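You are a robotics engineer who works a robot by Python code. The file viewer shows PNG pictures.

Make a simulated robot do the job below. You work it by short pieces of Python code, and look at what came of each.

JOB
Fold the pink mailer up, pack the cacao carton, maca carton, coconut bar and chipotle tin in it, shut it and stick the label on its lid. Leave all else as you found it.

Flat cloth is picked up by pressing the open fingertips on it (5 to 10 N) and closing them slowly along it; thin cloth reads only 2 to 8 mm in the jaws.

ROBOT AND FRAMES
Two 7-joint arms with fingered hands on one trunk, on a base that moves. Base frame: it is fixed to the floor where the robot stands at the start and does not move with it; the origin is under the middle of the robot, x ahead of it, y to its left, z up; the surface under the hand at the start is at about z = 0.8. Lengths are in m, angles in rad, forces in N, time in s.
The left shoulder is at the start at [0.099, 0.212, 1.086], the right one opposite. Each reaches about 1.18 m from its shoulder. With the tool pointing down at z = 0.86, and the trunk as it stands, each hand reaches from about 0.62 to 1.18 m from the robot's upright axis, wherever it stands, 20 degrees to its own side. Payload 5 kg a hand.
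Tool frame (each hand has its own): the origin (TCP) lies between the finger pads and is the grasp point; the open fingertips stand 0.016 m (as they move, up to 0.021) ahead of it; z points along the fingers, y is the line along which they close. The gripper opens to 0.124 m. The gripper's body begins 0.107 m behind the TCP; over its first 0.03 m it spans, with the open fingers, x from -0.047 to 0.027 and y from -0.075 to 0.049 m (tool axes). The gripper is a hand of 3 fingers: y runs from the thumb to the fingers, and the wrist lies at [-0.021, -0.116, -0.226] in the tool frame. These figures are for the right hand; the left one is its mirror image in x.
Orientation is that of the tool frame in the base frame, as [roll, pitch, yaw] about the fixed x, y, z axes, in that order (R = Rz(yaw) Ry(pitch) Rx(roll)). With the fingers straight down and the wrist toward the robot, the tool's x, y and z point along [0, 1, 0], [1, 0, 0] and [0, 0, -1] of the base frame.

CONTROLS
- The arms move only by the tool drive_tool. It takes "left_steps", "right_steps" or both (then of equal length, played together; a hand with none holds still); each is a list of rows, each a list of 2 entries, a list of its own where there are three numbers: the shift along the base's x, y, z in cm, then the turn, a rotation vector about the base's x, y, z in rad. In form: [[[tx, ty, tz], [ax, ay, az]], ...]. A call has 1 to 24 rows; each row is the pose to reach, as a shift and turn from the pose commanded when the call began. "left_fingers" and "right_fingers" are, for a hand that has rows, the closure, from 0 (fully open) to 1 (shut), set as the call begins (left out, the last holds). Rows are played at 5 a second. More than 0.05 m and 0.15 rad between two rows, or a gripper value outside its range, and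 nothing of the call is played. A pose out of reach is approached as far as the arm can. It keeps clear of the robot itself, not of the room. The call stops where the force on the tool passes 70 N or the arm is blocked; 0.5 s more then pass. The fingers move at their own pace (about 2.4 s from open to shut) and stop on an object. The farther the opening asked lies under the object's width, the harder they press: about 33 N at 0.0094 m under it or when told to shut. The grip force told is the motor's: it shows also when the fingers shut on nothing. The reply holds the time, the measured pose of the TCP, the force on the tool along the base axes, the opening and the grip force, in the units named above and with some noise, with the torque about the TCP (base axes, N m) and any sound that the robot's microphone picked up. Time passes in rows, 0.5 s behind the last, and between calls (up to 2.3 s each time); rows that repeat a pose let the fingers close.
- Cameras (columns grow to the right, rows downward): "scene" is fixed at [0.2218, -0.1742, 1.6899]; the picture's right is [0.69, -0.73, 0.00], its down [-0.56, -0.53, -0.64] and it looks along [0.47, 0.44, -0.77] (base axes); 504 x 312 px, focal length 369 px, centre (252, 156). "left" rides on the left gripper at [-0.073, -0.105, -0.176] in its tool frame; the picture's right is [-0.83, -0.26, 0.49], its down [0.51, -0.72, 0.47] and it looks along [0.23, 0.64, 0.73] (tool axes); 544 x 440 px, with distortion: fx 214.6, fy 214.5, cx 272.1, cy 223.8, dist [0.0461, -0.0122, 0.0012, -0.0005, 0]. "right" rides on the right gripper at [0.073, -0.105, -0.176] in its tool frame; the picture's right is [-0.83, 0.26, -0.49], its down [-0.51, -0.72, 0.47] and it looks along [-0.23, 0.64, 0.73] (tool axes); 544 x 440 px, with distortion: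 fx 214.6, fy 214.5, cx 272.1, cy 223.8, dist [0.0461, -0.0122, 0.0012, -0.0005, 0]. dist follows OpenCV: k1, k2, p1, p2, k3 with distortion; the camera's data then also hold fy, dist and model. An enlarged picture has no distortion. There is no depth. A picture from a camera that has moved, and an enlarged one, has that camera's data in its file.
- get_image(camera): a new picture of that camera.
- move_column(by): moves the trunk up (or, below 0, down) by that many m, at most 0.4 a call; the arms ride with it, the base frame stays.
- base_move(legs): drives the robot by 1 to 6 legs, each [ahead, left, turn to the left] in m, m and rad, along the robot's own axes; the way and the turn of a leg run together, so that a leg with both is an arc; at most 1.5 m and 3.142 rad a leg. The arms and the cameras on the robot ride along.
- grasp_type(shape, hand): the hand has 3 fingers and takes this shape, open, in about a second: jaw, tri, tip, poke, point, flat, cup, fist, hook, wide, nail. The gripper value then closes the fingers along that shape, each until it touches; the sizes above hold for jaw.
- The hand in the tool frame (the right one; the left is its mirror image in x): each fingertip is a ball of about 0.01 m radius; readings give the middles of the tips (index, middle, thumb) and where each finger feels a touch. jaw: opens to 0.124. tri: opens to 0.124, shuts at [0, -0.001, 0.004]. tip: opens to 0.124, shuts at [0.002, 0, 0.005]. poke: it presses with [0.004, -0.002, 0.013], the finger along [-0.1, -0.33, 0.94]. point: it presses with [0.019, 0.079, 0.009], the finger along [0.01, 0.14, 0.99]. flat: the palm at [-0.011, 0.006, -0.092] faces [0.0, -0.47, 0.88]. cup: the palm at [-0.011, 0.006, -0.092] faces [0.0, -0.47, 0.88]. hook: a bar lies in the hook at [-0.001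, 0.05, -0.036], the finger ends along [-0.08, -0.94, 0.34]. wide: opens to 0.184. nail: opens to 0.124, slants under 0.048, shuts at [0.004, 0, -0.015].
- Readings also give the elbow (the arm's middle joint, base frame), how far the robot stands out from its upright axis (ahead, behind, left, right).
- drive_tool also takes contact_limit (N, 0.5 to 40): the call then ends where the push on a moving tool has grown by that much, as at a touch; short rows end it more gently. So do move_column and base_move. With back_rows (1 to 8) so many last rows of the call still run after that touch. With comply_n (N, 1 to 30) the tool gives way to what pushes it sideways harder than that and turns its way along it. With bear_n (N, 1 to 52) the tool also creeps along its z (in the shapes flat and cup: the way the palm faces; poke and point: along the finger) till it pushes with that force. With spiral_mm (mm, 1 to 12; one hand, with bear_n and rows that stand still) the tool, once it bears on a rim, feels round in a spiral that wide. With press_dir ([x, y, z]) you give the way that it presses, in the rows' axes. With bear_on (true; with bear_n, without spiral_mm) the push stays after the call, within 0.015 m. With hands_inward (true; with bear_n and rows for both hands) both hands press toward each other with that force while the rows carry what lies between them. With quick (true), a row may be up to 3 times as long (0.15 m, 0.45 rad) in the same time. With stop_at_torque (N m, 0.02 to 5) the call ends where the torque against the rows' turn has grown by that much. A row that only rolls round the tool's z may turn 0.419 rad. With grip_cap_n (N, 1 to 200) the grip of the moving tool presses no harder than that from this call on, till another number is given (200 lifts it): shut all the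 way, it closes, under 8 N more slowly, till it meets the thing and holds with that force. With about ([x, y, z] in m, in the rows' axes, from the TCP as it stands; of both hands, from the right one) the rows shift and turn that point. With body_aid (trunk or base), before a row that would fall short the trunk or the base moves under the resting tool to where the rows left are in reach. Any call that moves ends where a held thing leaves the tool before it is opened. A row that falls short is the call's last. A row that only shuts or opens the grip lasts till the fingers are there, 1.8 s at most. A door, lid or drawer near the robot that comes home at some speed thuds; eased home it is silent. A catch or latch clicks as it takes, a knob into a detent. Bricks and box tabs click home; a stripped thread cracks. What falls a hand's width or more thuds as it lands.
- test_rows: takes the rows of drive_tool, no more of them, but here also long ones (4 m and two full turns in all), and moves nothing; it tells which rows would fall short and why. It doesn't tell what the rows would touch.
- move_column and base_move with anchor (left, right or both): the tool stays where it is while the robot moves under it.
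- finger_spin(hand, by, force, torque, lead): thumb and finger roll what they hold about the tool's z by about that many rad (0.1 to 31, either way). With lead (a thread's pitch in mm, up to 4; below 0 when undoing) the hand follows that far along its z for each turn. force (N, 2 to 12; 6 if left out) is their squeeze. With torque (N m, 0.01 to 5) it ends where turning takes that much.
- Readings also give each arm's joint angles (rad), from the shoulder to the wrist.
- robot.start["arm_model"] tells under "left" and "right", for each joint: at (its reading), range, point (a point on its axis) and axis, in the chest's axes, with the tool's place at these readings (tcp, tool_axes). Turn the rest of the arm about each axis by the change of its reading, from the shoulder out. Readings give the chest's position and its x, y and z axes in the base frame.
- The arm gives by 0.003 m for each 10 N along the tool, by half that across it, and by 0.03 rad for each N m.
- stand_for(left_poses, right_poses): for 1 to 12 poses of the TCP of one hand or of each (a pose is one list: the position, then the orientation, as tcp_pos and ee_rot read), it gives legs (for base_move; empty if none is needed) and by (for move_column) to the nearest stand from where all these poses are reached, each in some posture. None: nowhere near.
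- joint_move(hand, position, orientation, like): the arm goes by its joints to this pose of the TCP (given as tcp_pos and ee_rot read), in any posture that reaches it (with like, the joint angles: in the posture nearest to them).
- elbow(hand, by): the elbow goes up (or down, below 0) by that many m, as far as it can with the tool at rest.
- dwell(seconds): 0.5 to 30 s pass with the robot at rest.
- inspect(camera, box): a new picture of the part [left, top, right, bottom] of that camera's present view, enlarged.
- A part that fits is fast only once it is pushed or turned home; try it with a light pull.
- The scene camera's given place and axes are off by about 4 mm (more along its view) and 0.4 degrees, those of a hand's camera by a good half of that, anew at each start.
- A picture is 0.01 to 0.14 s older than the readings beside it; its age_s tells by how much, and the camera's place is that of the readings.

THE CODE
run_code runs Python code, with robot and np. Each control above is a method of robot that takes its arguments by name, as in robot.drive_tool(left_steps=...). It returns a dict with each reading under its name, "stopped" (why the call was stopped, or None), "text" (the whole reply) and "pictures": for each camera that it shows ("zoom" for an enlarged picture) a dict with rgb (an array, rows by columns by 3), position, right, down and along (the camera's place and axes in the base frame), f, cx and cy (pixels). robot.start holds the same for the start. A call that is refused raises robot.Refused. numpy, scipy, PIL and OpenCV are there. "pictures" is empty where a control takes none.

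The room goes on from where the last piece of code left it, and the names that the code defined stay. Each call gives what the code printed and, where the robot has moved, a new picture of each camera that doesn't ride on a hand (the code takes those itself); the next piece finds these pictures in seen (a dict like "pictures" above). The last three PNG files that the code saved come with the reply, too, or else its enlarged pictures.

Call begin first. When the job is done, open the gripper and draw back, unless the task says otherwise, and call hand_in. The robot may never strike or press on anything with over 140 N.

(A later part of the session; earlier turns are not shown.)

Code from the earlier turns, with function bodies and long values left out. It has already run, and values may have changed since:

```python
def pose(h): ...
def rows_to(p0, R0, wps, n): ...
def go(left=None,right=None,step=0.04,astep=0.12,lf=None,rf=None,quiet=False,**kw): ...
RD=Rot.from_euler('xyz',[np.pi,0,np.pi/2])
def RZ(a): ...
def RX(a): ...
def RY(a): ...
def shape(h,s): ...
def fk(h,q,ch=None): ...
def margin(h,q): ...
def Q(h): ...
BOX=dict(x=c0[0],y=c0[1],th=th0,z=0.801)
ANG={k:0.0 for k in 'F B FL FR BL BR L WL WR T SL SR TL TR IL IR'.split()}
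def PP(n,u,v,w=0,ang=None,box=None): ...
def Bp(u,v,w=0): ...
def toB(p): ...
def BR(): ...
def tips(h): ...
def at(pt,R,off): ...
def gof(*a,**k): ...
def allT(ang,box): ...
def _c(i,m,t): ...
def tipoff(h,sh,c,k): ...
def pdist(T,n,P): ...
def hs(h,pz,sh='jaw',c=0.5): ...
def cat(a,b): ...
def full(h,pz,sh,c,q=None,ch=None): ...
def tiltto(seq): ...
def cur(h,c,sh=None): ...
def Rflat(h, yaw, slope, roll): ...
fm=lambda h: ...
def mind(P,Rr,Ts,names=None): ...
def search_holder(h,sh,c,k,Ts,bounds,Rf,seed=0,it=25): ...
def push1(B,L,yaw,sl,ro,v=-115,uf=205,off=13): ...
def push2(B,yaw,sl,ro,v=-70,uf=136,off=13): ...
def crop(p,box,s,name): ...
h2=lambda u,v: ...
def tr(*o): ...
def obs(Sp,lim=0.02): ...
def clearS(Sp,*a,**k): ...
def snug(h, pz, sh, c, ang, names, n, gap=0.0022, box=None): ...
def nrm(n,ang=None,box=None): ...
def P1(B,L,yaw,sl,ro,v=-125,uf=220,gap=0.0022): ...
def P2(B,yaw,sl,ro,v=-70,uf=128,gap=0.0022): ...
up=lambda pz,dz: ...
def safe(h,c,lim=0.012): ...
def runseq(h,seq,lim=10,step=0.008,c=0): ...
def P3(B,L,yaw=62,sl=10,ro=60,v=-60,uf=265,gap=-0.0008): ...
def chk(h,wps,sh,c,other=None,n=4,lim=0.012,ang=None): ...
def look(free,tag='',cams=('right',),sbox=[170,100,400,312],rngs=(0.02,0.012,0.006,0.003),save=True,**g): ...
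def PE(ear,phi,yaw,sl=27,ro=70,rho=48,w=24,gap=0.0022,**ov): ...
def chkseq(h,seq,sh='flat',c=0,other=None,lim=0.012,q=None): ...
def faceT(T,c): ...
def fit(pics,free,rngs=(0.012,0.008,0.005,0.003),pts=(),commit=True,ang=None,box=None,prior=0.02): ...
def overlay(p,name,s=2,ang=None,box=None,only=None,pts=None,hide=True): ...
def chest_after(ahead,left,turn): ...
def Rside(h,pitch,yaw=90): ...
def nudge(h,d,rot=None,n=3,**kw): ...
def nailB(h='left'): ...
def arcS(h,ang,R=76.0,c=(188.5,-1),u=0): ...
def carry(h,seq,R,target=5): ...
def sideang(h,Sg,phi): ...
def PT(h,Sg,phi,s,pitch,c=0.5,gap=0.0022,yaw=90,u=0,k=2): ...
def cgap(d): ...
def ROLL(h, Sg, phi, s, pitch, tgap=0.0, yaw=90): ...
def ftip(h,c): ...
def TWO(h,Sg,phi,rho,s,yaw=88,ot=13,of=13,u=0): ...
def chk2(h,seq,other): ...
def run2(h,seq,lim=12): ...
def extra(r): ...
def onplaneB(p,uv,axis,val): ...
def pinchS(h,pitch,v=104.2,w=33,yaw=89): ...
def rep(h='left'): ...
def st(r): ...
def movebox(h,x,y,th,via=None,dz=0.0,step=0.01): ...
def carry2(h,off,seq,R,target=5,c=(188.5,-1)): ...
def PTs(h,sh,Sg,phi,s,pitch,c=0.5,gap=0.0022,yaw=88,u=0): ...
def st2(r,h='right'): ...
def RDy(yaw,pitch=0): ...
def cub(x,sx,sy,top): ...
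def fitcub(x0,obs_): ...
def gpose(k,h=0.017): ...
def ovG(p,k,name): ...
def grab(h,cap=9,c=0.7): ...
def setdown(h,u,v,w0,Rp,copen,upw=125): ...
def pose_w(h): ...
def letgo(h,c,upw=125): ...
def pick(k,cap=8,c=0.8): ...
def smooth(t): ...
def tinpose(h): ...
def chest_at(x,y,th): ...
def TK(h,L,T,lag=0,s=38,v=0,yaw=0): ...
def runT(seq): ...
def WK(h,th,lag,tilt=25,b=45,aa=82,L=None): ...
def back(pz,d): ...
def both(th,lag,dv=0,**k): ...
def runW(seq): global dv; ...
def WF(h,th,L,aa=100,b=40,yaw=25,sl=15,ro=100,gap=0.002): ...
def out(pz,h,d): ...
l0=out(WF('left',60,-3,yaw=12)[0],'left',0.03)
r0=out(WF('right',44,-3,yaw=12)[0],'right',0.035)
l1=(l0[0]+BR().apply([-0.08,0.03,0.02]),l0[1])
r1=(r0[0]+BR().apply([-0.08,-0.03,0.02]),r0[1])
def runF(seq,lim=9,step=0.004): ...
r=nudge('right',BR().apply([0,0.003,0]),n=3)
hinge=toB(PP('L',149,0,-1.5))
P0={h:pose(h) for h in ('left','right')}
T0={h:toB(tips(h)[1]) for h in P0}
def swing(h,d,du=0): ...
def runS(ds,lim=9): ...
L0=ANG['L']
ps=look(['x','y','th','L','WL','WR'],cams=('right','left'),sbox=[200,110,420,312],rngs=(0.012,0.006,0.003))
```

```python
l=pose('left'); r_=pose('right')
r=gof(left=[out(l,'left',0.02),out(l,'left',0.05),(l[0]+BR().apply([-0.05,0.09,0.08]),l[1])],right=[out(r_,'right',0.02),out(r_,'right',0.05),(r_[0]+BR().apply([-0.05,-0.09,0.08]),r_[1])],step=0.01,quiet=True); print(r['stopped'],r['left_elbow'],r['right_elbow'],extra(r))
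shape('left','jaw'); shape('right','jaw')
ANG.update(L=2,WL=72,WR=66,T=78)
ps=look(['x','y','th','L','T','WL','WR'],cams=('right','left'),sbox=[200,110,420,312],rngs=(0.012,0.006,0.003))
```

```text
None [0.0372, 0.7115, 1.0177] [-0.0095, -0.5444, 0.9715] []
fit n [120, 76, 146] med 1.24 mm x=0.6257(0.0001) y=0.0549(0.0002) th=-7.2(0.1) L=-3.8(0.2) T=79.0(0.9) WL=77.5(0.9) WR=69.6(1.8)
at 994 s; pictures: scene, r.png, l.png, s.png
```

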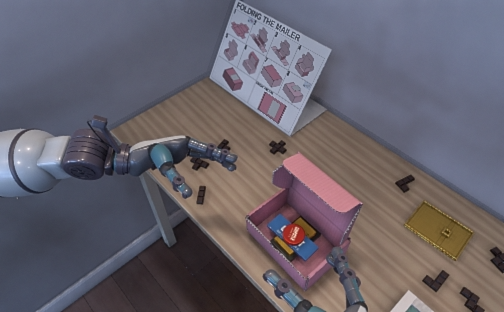

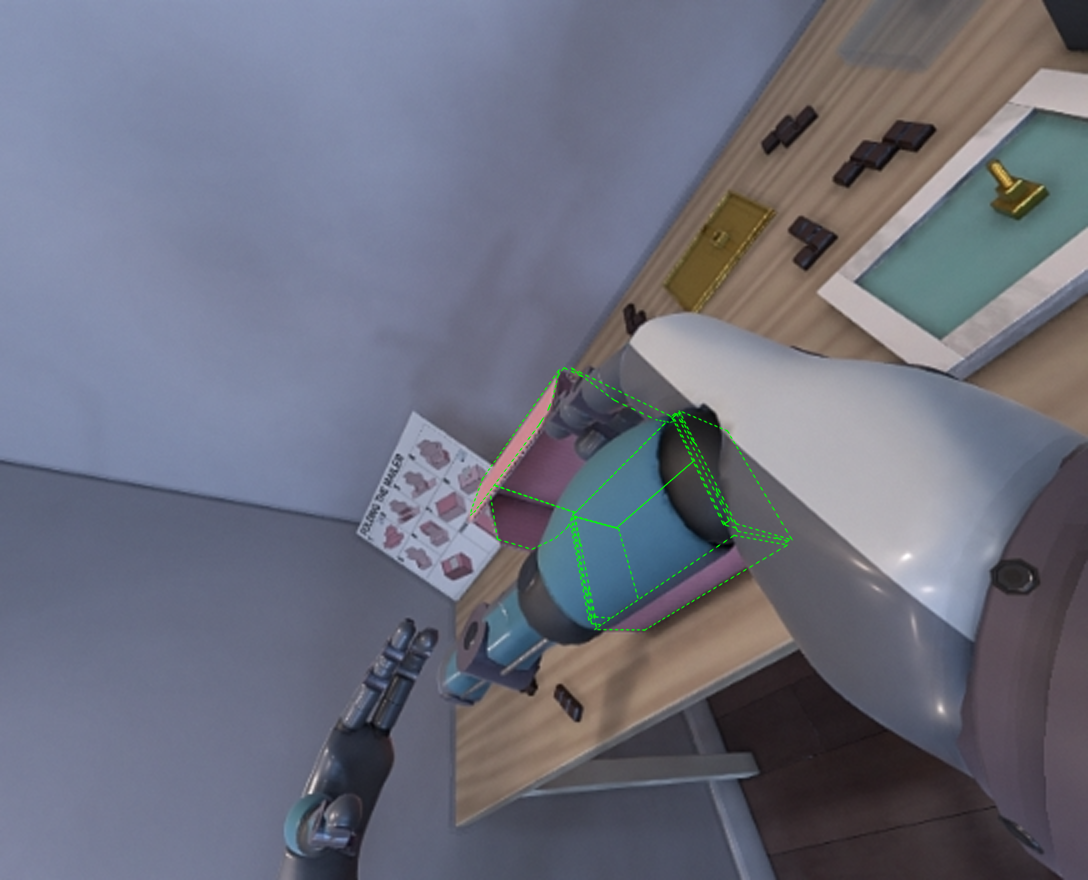

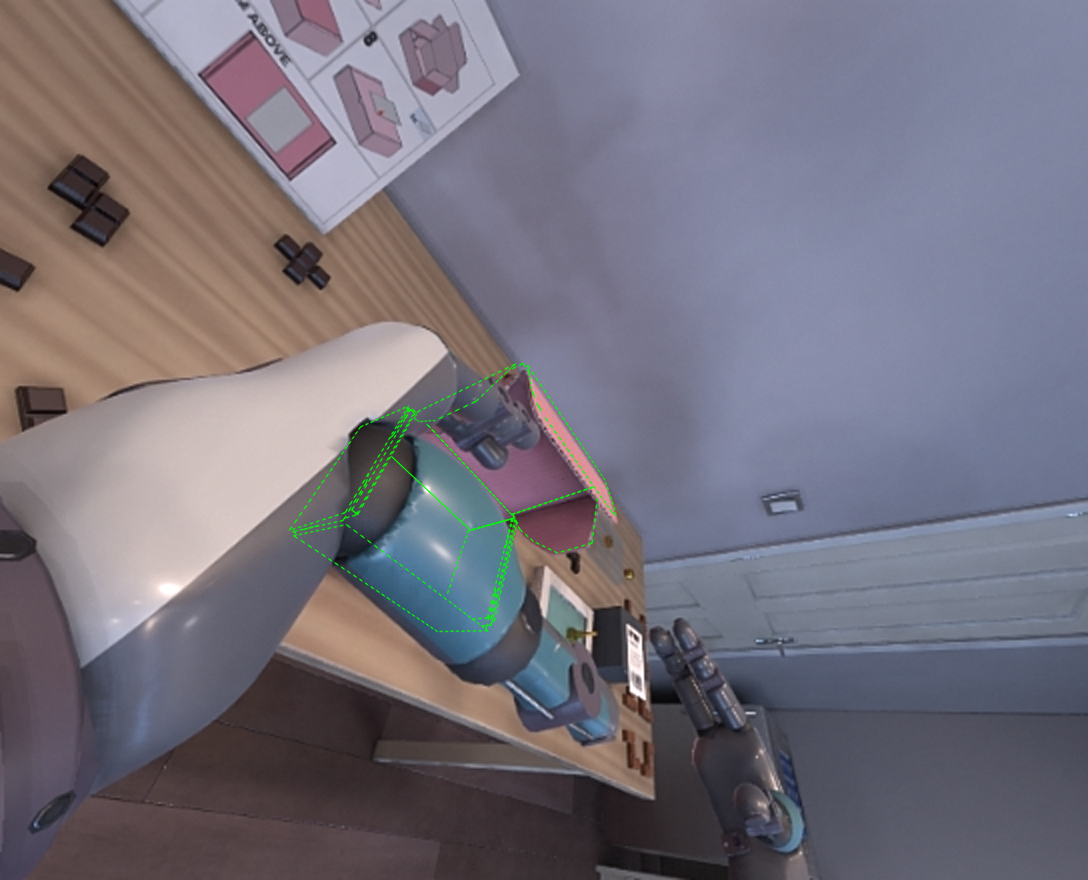

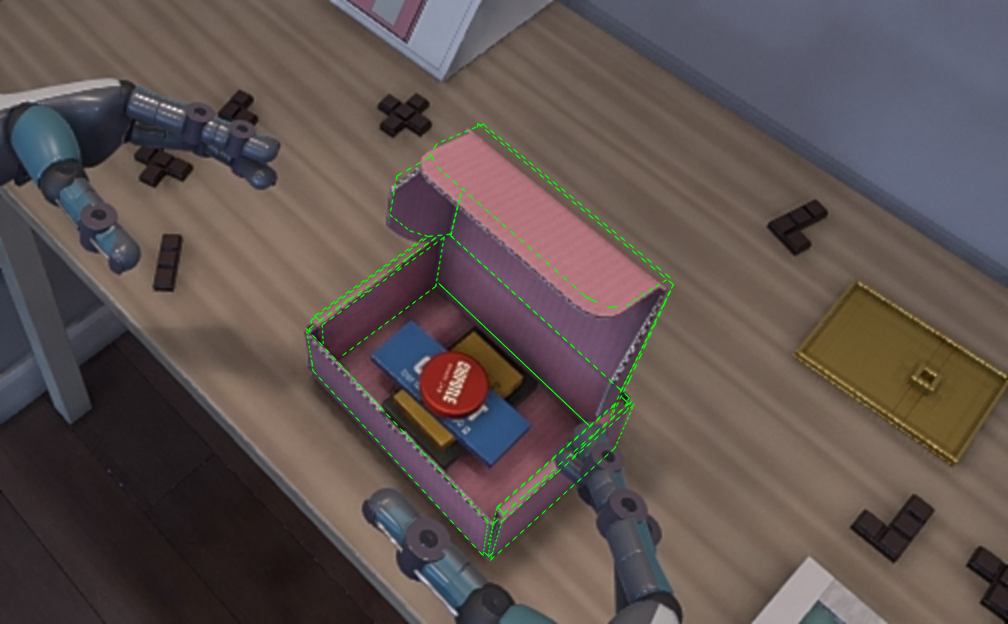

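```python
ANG.update(L=-2)
def CG(h,th,L,psi=40,phi=12,at_=98,b=42,c=0.5,lag=0,gap=0.0):
    sv=1 if h=='left' else -1; n='WL' if h=='left' else 'WR'
    a=dict(ANG,WL=th,WR=th,L=L); lam=a['B']-90+L
    R=BR()*RY(-(lam-lag))*RX(-sv*phi)*RZ(-sv*psi)*RD
    return at(PP(n,149+at_,sv*(96.5+b),-(3+9)-gap,ang=a),R,tipoff(h,'jaw',c,2)),a
for psi,phi in [(30,10),(40,10),(40,20),(50,15),(30,20)]:
    best=None
    for c in np.arange(0.2,0.7,0.01):
        pz_,a=CG('right',99,-2,psi,phi,c=c); P_,R_,N_=hs('right',pz_,'jaw',c); m=np.array([x[0] in 'im' for x in N_])
        d=(pdist(allT(a,BOX),'L',P_[m])-R_[m]).min()
        if d<0.001: best=c; break
    pl_,_=CG('left',99,-2,psi,phi,c=best)
    print(psi,phi,'c %.2f'%best,np.round([toB(pz_[0]+pz_[1].apply(tipoff('right','jaw',best,k))) for k in range(3)]).tolist(),clearS(hs('right',pz_,'jaw',best),a,hs('left',pl_,'jaw',best),lim=0.012))
```

```text
30 10 c 0.61 [[93.0, -61.0, 180.0], [104.0, -81.0, 176.0], [38.0, -102.0, 178.0]] L:iT 1 | WR:tT 1 | T:i1 9 | hands i1-i1 102  # 
40 10 c 0.53 [[93.0, -46.0, 183.0], [107.0, -64.0, 179.0], [38.0, -102.0, 178.0]] L:iT 1 | WR:tT 1 | T:i1 7 | hands i1-i1 69  # 
40 20 c 0.53 [[94.0, -48.0, 192.0], [108.0, -65.0, 185.0], [38.0, -102.0, 178.0]] L:iT 1 | WR:tT 1 | T:i1 6 | hands iT-iT 77  # 
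50 15 c 0.39 [[94.0, -26.0, 193.0], [111.0, -40.0, 188.0], [38.0, -102.0, 178.0]] L:iT 1 | WR:tT 1 | T:i1 3 | hands iT-iT 32  # 
30 20 c 0.61 [[93.0, -63.0, 187.0], [104.0, -82.0, 179.0], [38.0, -102.0, 178.0]] L:iT 1 | WR:tT 1 | T:i1 8 | hands iT-iT 106  #
at 994 s; pictures: none, as the robot has not moved
```

```python
KW=dict(psi=33,phi=10,at_=104,b=42,c=0.57)
cseq=[(99,-2),(99,12),(99,26),(99,40),(97,50),(94,57)]
def shiftB(pz,h,du=0,dv=0,dw=0): return (pz[0]+BR().apply([du/1000,(1 if h=='left' else -1)*dv/1000,dw/1000]),pz[1])
APP={}
for h in ('left','right'):
    g,a=CG(h,99,-2,**KW); APP[h]=[shiftB(g,h,-70,90,115),shiftB(g,h,6,30,85),shiftB(g,h,6,30,0)]
q={h:Q(h) for h in APP}; prev={h:pose(h) for h in APP}
for i in range(3):
    RW={h:rows_to(*prev[h],[APP[h][i]],[5 if i==0 else 3]) for h in APP}
    for k in range(len(RW['left'])):
        Sp={}
        for h in APP: Sp[h],q[h]=full(h,RW[h][k],'jaw',0.57,q[h])
        print(i,'m%.2f %.2f'%(margin('left',q['left']),margin('right',q['right'])),np.round(fk('left',q['left'])[2][3],2),clearS(Sp['right'],None,Sp['left'],lim=0.012),'L:',clearS(Sp['left'],lim=0.012))
    prev={h:APP[h][i] for h in APP}
print(np.round(q['left'],2),np.round(q['right'],2))
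for th,L_ in cseq:
    Sp={}
    for h in APP:
        pz_,a=CG(h,th,L_,**KW); Sp[h],q[h]=full(h,pz_,'jaw',0.57,q[h])
    print(th,L_,'m%.2f %.2f'%(margin('left',q['left']),margin('right',q['right'])),np.round(fk('left',q['left'])[2][3],2),np.round(fk('right',q['right'])[2][3],2),clearS(Sp['right'],a,Sp['left'],lim=0.012))
```

```text
0 m0.64 0.57 [0.08 0.69 1.02] hands tT-tT 243  #  L:   # 
0 m0.83 0.75 [0.13 0.65 1.03] hands iT-iT 258  #  L:   # 
0 m0.88 0.83 [0.17 0.61 1.05] hands iT-iT 261  #  L:   # 
0 m0.71 0.74 [0.21 0.57 1.08] hands iT-iT 265  #  L:   # 
0 m0.60 0.66 [0.24 0.53 1.12] hands i1-i1 270  #  L:   # 
1 m0.62 0.67 [0.25 0.5  1.12] hands i1-i1 230  #  L:   # 
1 m0.64 0.67 [0.27 0.47 1.12] hands i1-i1 190  #  L:   # 
1 m0.66 0.67 [0.28 0.44 1.12] hands i1-i1 150  #  L:   # 
2 m0.69 0.70 [0.28 0.44 1.11] hands i1-i1 150  #  L:   # 
2 m0.73 0.74 [0.27 0.45 1.09] L:iT 7 | WR:iT 12 | T:iT 7 | hands i1-i1 150  #  L: L:iT 7 | WL:iT 12 | T:iT 7  # 
2 m0.76 0.77 [0.27 0.45 1.08] L:iT 9 | WR:tT 9 | hands i1-i1 150  #  L: L:iT 9 | WL:iT 12  # 
[ 2.12  0.54 -1.09  0.99  1.55 -1.25 -0.14] [ 2.2   0.41 -1.28  1.03  1.55 -1.13  0.09]
99 -2 m0.77 0.77 [0.27 0.45 1.07] [ 0.21 -0.33  1.1 ] L:iT 3 | WR:tT 1 | T:i1 9 | hands i1-i1 90  # 
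99 12 m0.94 0.79 [0.24 0.52 1.04] [ 0.18 -0.4   1.09] L:iT 3 | WR:tT 1 | T:i1 9 | hands i1-i1 90  # 
99 26 m0.89 0.84 [0.2  0.57 1.02] [ 0.15 -0.44  1.07] L:iT 3 | WR:tT 1 | T:i1 9 | hands i1-i1 90  # 
99 40 m0.72 0.71 [0.17 0.6  0.98] [ 0.12 -0.46  1.02] L:iT 3 | WR:tT 1 | T:i1 9 | hands i1-i1 90  # 
97 50 m0.64 0.64 [0.14 0.61 0.94] [ 0.1  -0.46  0.97] L:iT 3 | WR:tT 1 | T:i1 9 | hands i1-i1 93  # 
94 57 m0.62 0.61 [0.12 0.61 0.9 ] [ 0.09 -0.46  0.93] L:iT 4 | WR:tT 1 | T:i1 10 | hands i1-i1 98  #
at 994 s; pictures: none, as the robot has not moved
```

```python
r=gof(left=APP['left'][:2],right=APP['right'][:2],lf=0.57,rf=0.57,step=0.03,astep=0.1,quiet=True); print(r['stopped'],r['left_elbow'],r['right_elbow'],np.round(Q('left'),2),np.round(Q('right'),2),extra(r))
ps=look(['x','y','th','L','T','WL','WR'],cams=('right','left'),sbox=[200,110,420,312],rngs=(0.008,0.005,0.003))
```

```text
None [0.2803, 0.432, 1.1268] [0.2122, -0.3216, 1.141] [ 2.22  0.49 -1.06  0.89  1.56 -1.35 -0.15] [ 2.26  0.36 -1.2   0.94  1.54 -1.24  0.06] []
fit n [169, 122, 190] med 0.99 mm x=0.6236(0.0001) y=0.0558(0.0001) th=-6.3(0.1) L=-0.3(0.2) T=83.9(1.8) WL=85.8(0.4) WR=70.0(0.3)
at 1002 s; pictures: scene, r.png, l.png, s.png
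```

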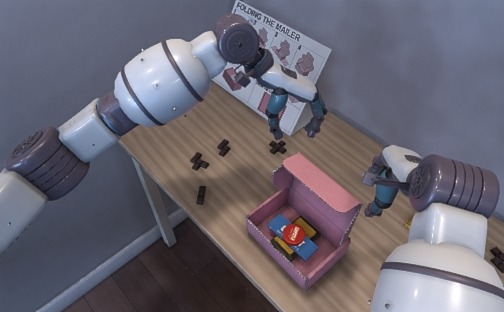

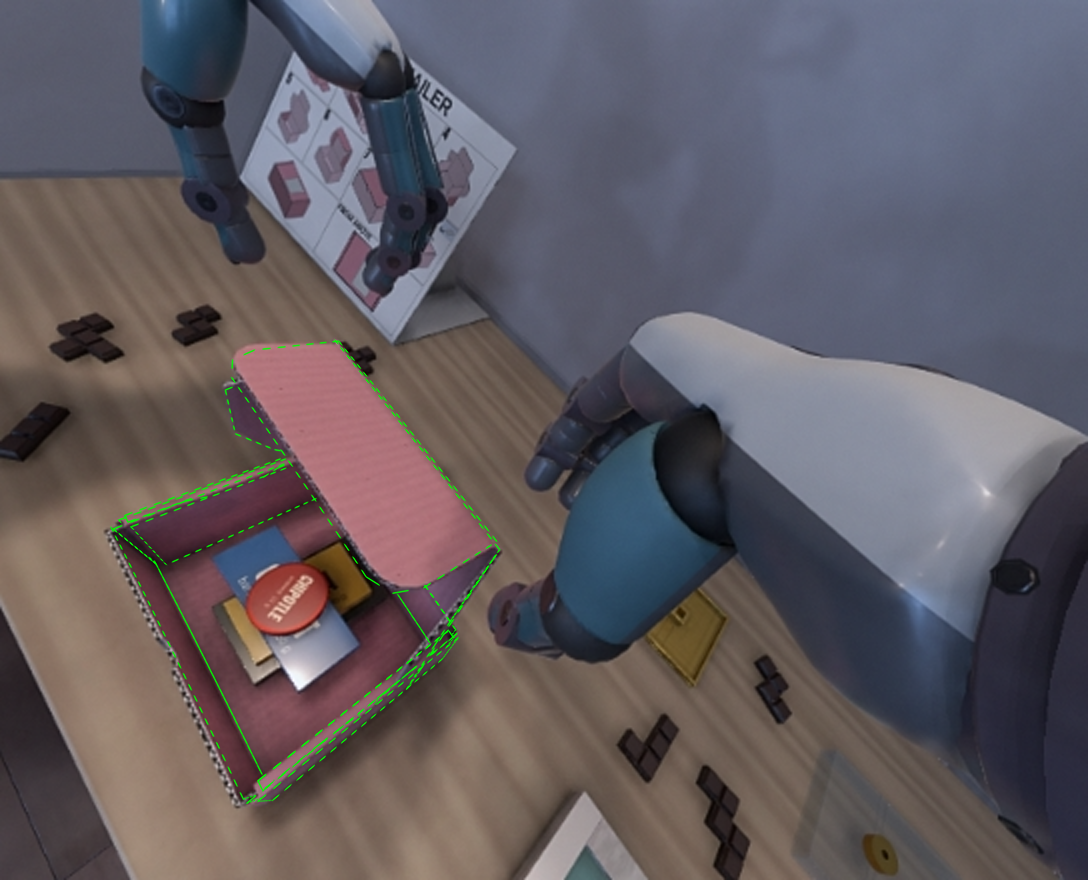

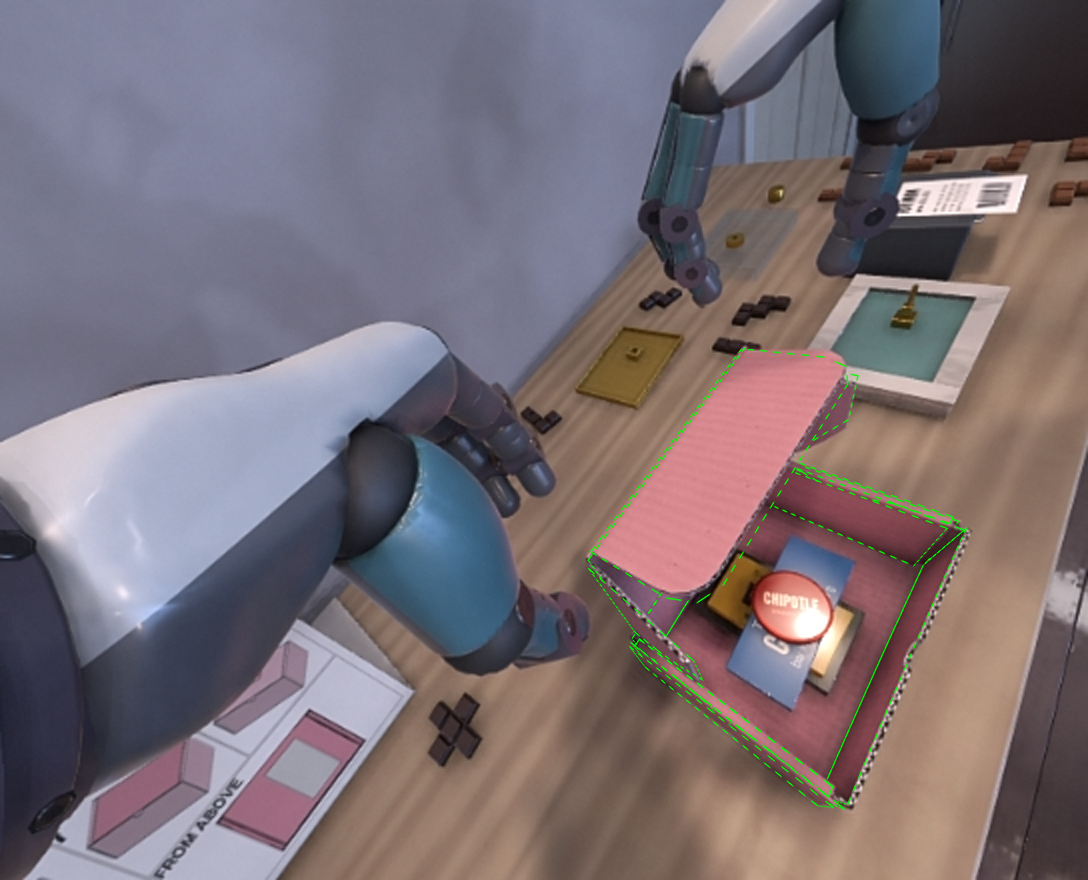

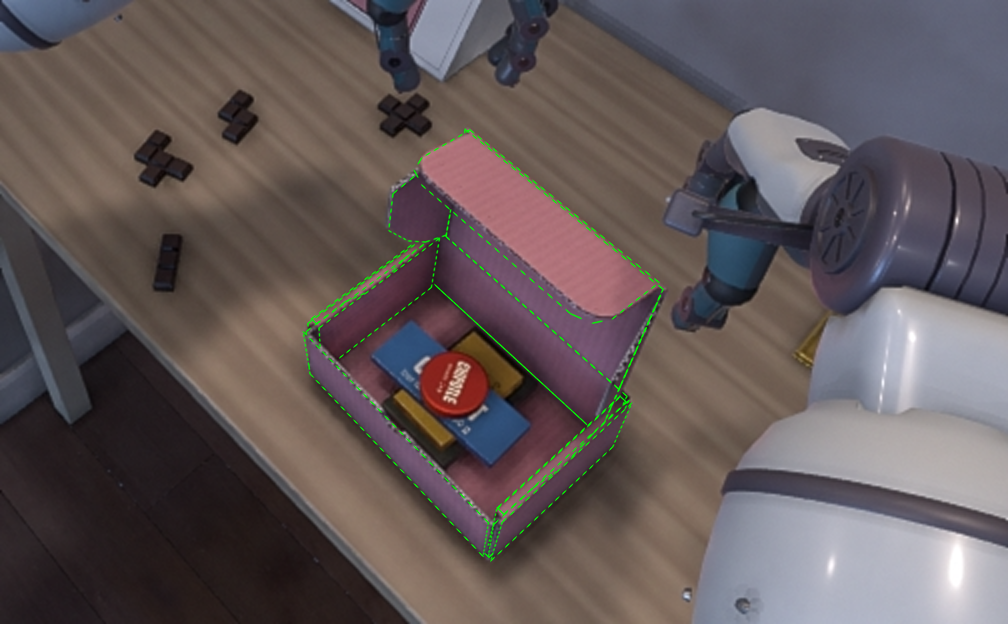

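```python
ANG.update(T=78)
def runC(seq,lim=10,step=0.004,du=0):
    for tl,tr_,L_ in seq:
        l,a=CG('left',tl,L_,**KW); r_,a=CG('right',tr_,L_,**KW)
        r=go(left=shiftB(l,'left',du),right=shiftB(r_,'right',du),step=step,astep=0.035,quiet=True); Fl=BR().inv().apply(r['left_wrist_force']); Fr=BR().inv().apply(r['right_wrist_force'])
        print(tl,tr_,L_,r['stopped'],Fl.round(1),Fr.round(1),r.get('left_touch'),r.get('right_touch'),extra(r))
        if r['stopped'] or max(np.linalg.norm(Fl),np.linalg.norm(Fr))>lim: return False
    return True
gl=CG('left',99,0,**KW)[0]; gr=CG('right',99,0,**KW)[0]
r=go(left=[shiftB(gl,'left',5,28,60),shiftB(gl,'left',5,28,0)],right=[shiftB(gr,'right',5,30,60),shiftB(gr,'right',5,30,0)],step=0.012,quiet=True); print(r['left_wrist_force'],r['right_wrist_force'],r.get('left_touch'),r.get('right_touch'))
r=go(left=shiftB(gl,'left',2,12,0),right=shiftB(gr,'right',2,16,0),step=0.004,quiet=True); print(r['left_wrist_force'],r['right_wrist_force'],r.get('left_touch'),r.get('right_touch'))
ok=runC([(101,99,0),(101,99,7),(101,99,14)])
ANG.update(L=12,WL=100,WR=98)
ps=look(['x','y','th','L','WL','WR'],cams=('right','left'),sbox=[200,110,420,312],rngs=(0.008,0.005,0.003))
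```

```text
[0.7, 0.2, -0.6] [0.2, -0.4, 0.2] None None
[-0.7, -0.5, -1.2] [0.3, 0.0, -0.8] [None, None, [-0.0088, -0.034, 0.0055]] None
101 99 0 None [-0.5  0.  -0.6] [-0.  -1.7  1. ] [None, None, [-0.0065, -0.0321, 0.0048]] [None, None, [0.0066, -0.0306, 0.0052]] []
101 99 7 None [1.1 1.  0.3] [-0.4 -1.1 -0.3] [[-0.0136, 0.0299, 0.005], None, [-0.006, -0.0307, 0.0049]] [None, None, [0.0086, -0.0309, 0.0057]] []
101 99 14 None [-0.2  1.4  0.1] [ 0.3 -1.7  0.9] [None, None, [-0.0081, -0.0295, 0.0059]] [[0.0137, 0.0287, 0.0041], None, [0.0071, -0.0313, 0.0063]] []
fit n [264, 211, 118] med 0.98 mm x=0.6250(0.0001) y=0.0564(0.0001) th=-5.7(0.1) L=11.5(0.1) WL=95.2(0.7) WR=92.8(0.9)
at 1010 s; pictures: scene, r.png, l.png, s.png
```

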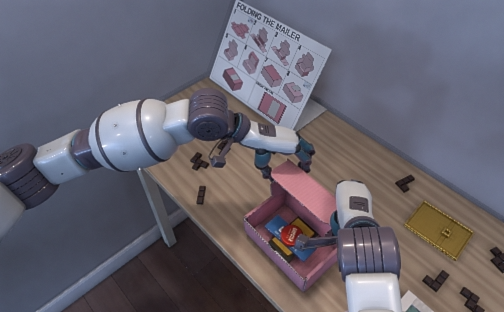

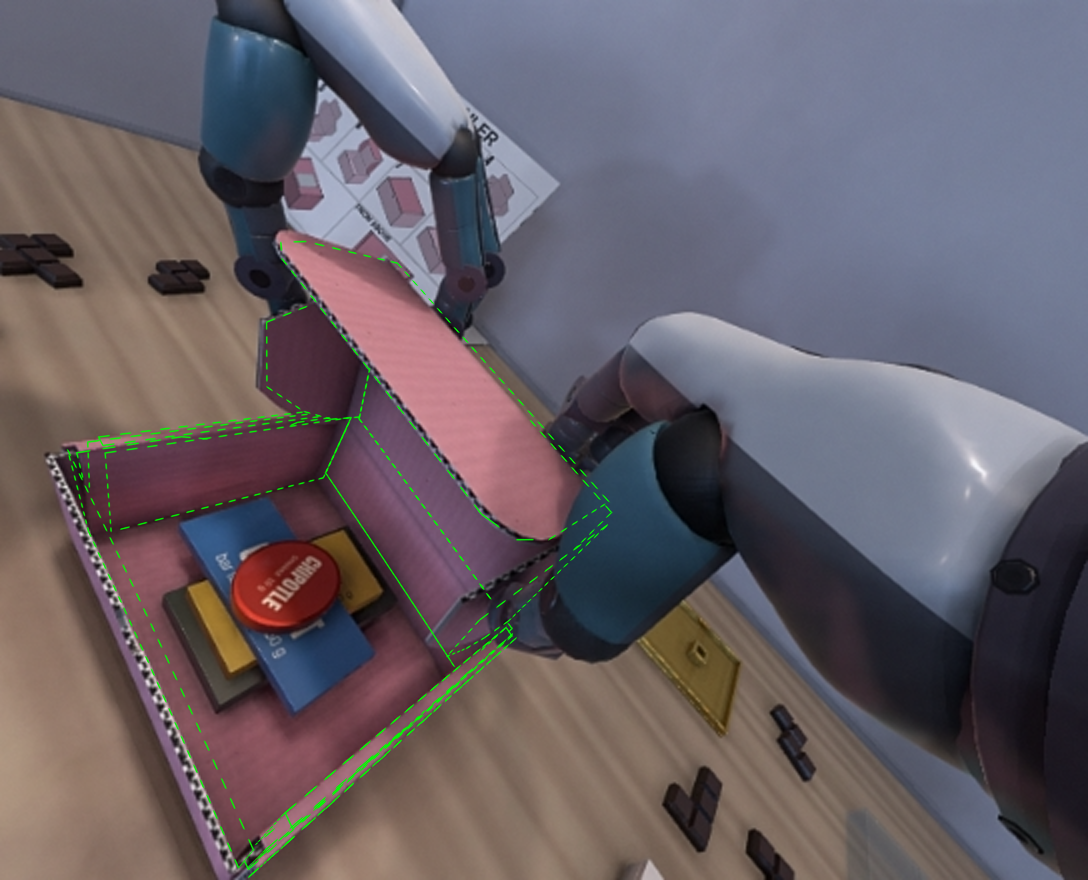

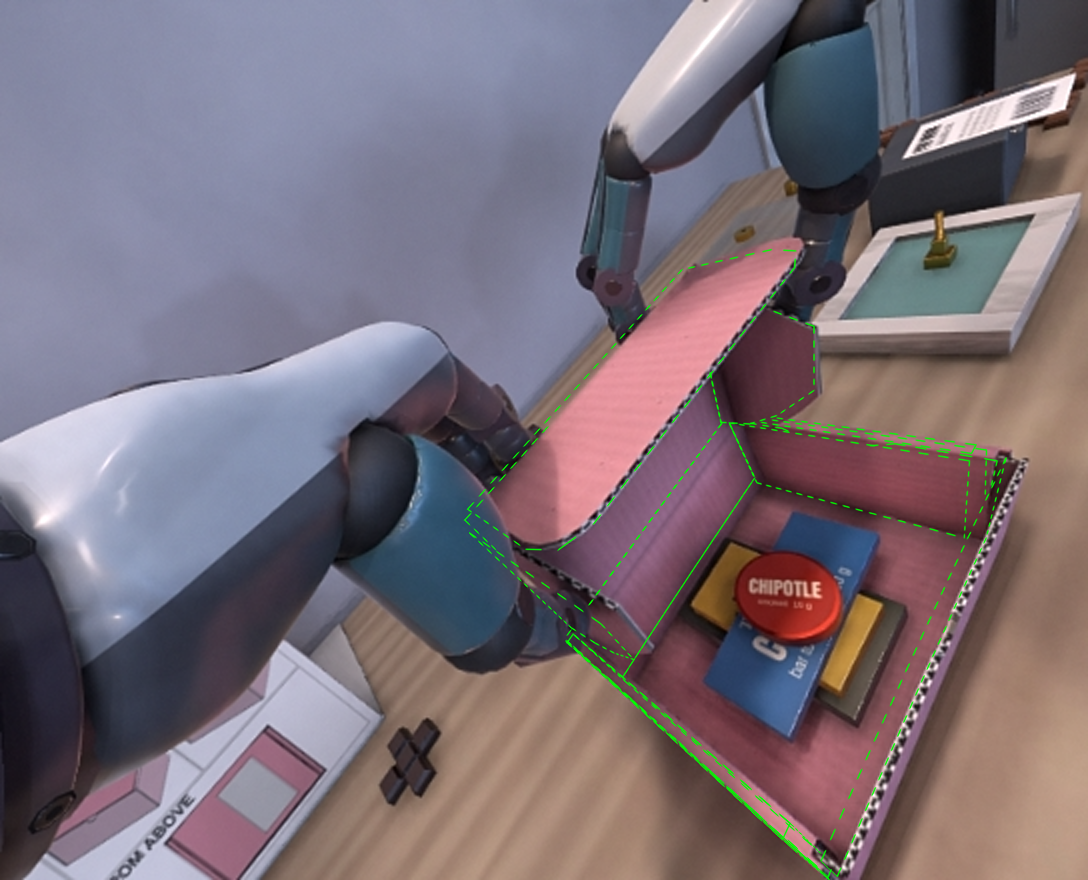

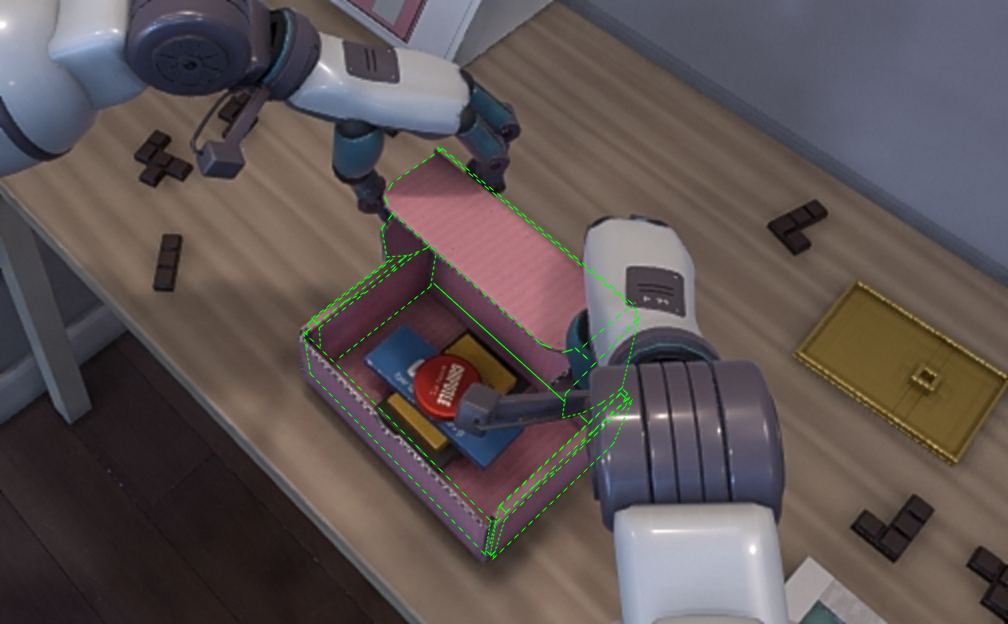

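```python
BOX['x']-=0.005; ANG.update(L=9,WL=102,WR=100)
fit(ps,['x','y','th','L','WL','WR','T'],rngs=(0.005,0.003,0.002))
print(np.round([toB(t) for t in tips('left')]),np.round([toB(t) for t in tips('right')]))
BOX.update(x=0.6236,y=0.0558,th=-6.3)
ok=runC([(101,99,21),(101,99,28),(101,99,35)])
BOX['x']-=0.005; ANG.update(L=31,WL=100,WR=98)
ps=look(['x','y','th','L','WL','WR'],cams=('right','left'),sbox=[200,110,420,312],rngs=(0.008,0.005,0.003))
```

```text
fit n [253, 219, 159] med 0.59 mm x=0.6179(0.0001) y=0.0571(0.0001) th=-5.7(0.1) L=9.6(0.2) WL=99.3(0.5) WR=98.1(0.4) T=78.0(0.6)
[[ 69.  55. 189.]
 [ 84.  74. 188.]
 [ 15. 100. 170.]] [[  70.  -55.  189.]
 [  84.  -76.  190.]
 [  17. -103.  170.]]
101 99 21 None [-0.2  1.3  0.3] [ 0.3 -1.7  1.4] [None, None, [-0.0057, -0.0313, 0.0056]] [[0.0128, 0.0304, 0.0032], None, [0.0061, -0.0302, 0.0059]] []
101 99 28 None [0.8 1.2 0.2] [ 1.1 -1.4  1. ] [[-0.0141, 0.0299, 0.0041], None, [-0.0078, -0.0315, 0.0054]] [[0.0131, 0.0289, 0.0032], None, [0.0075, -0.0313, 0.0052]] []
101 99 35 None [0.5 1.4 1.6] [ 0.3 -2.1  0.1] [[-0.0127, 0.0295, 0.0023], None, [-0.0073, -0.0315, 0.0047]] [[0.0127, 0.0287, 0.0033], None, [0.0075, -0.0313, 0.0049]] []
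fit n [204, 220, 131] med 0.87 mm x=0.6125(0.0001) y=0.0584(0.0001) th=-6.5(0.1) L=27.2(0.1) WL=97.1(0.5) WR=93.4(0.4)
at 1014 s; pictures: scene, r.png, l.png, s.png
```

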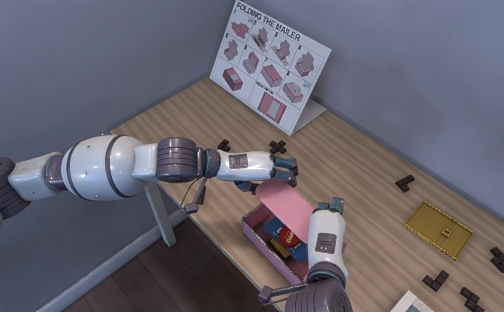

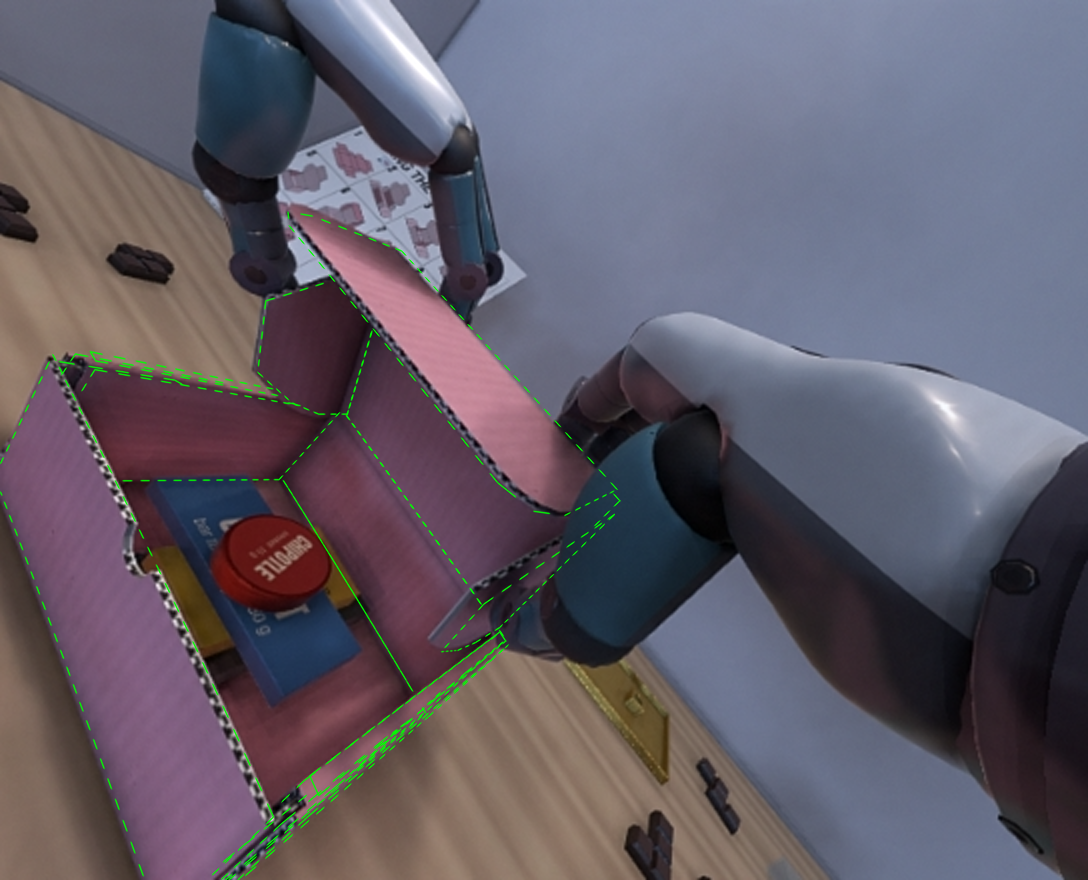

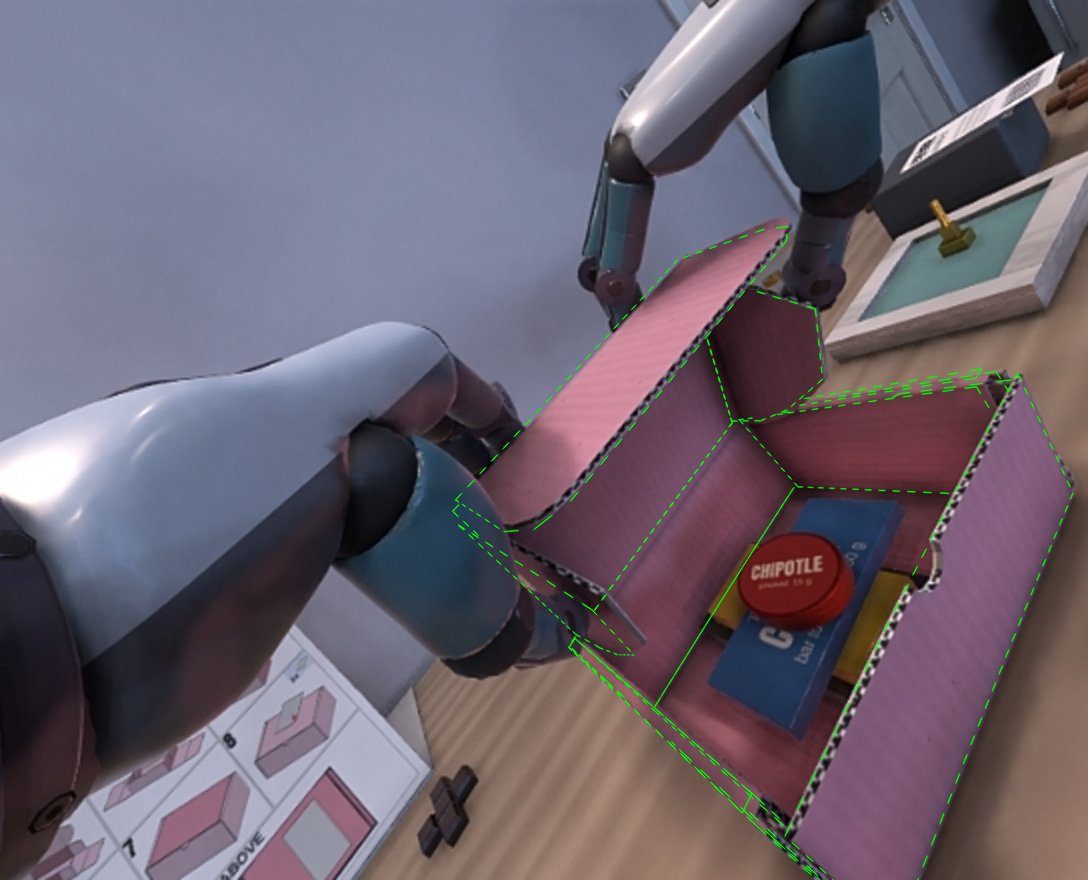

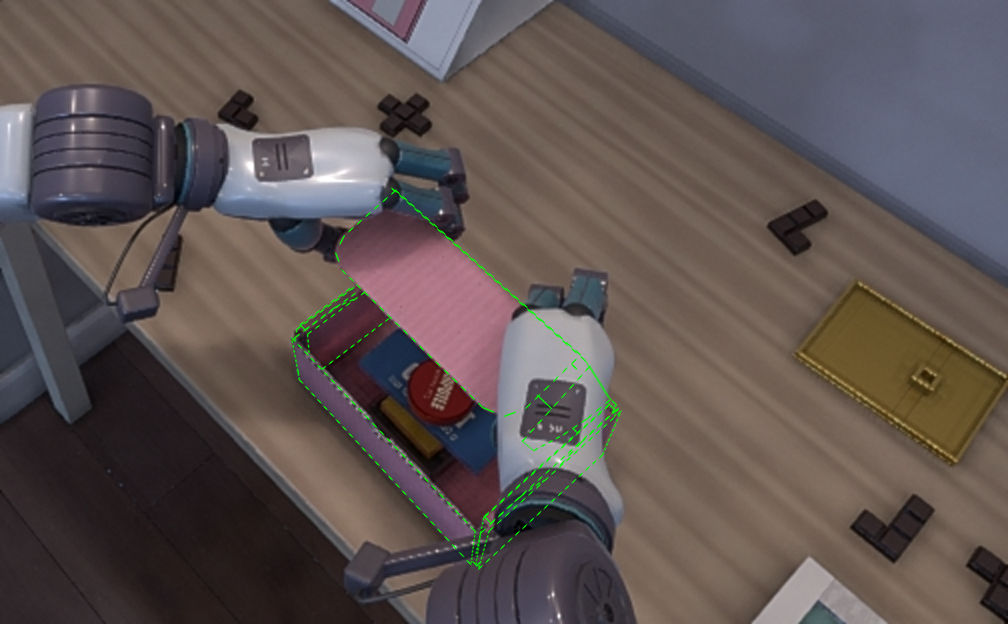

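```python
B1=dict(BOX); BOX.update(x=0.6236,y=0.0558,th=-6.3)
ok=runC([(101,99,42),(100,99,49),(98,97,56)])
BOX.update(B1); BOX['x']-=0.002; ANG.update(L=49,WL=97,WR=95)
ps=look(['x','y','th','L','WL','WR','T'],cams=('right','left'),sbox=[200,110,420,312],rngs=(0.008,0.005,0.003))
print(np.round([toB(t) for t in tips('left')]),np.round([toB(t) for t in tips('right')]))
```

```text
101 99 42 None [0.4 1.3 2.8] [-1.4 -0.9 -0.5] [[-0.0127, 0.0303, 0.0031], None, [-0.0071, -0.0316, 0.0064]] [[0.0132, 0.0286, 0.0024], None, [0.0076, -0.0327, 0.0054]] []
100 99 49 None [2.  0.3 1.8] [-1.1 -0.7  0.4] [[-0.0124, 0.0292, 0.0043], None, [-0.0074, -0.0308, 0.0056]] [[0.0124, 0.0289, 0.0037], None, [0.0066, -0.0317, 0.0059]] []
98 97 56 None [-0.1  1.   1.1] [-0.6 -1.   0.2] [[-0.0127, 0.0292, 0.0036], None, [-0.0069, -0.0312, 0.0055]] [[0.014, 0.0297, 0.0025], None, [0.0076, -0.0312, 0.005]] []
fit n [202, 254, 113] med 1.29 mm x=0.6103(0.0000) y=0.0576(0.0000) th=-5.8(0.0) L=47.6(0.0) WL=96.4(0.0) WR=94.3(0.0) T=76.0(0.0)
[[  7.  55. 153.]
 [ 17.  74. 162.]
 [-20. 100. 104.]] [[   6.  -57.  155.]
 [  15.  -77.  164.]
 [ -23. -104.  105.]]
at 1017 s; pictures: scene, r.png, l.png, s.png
```

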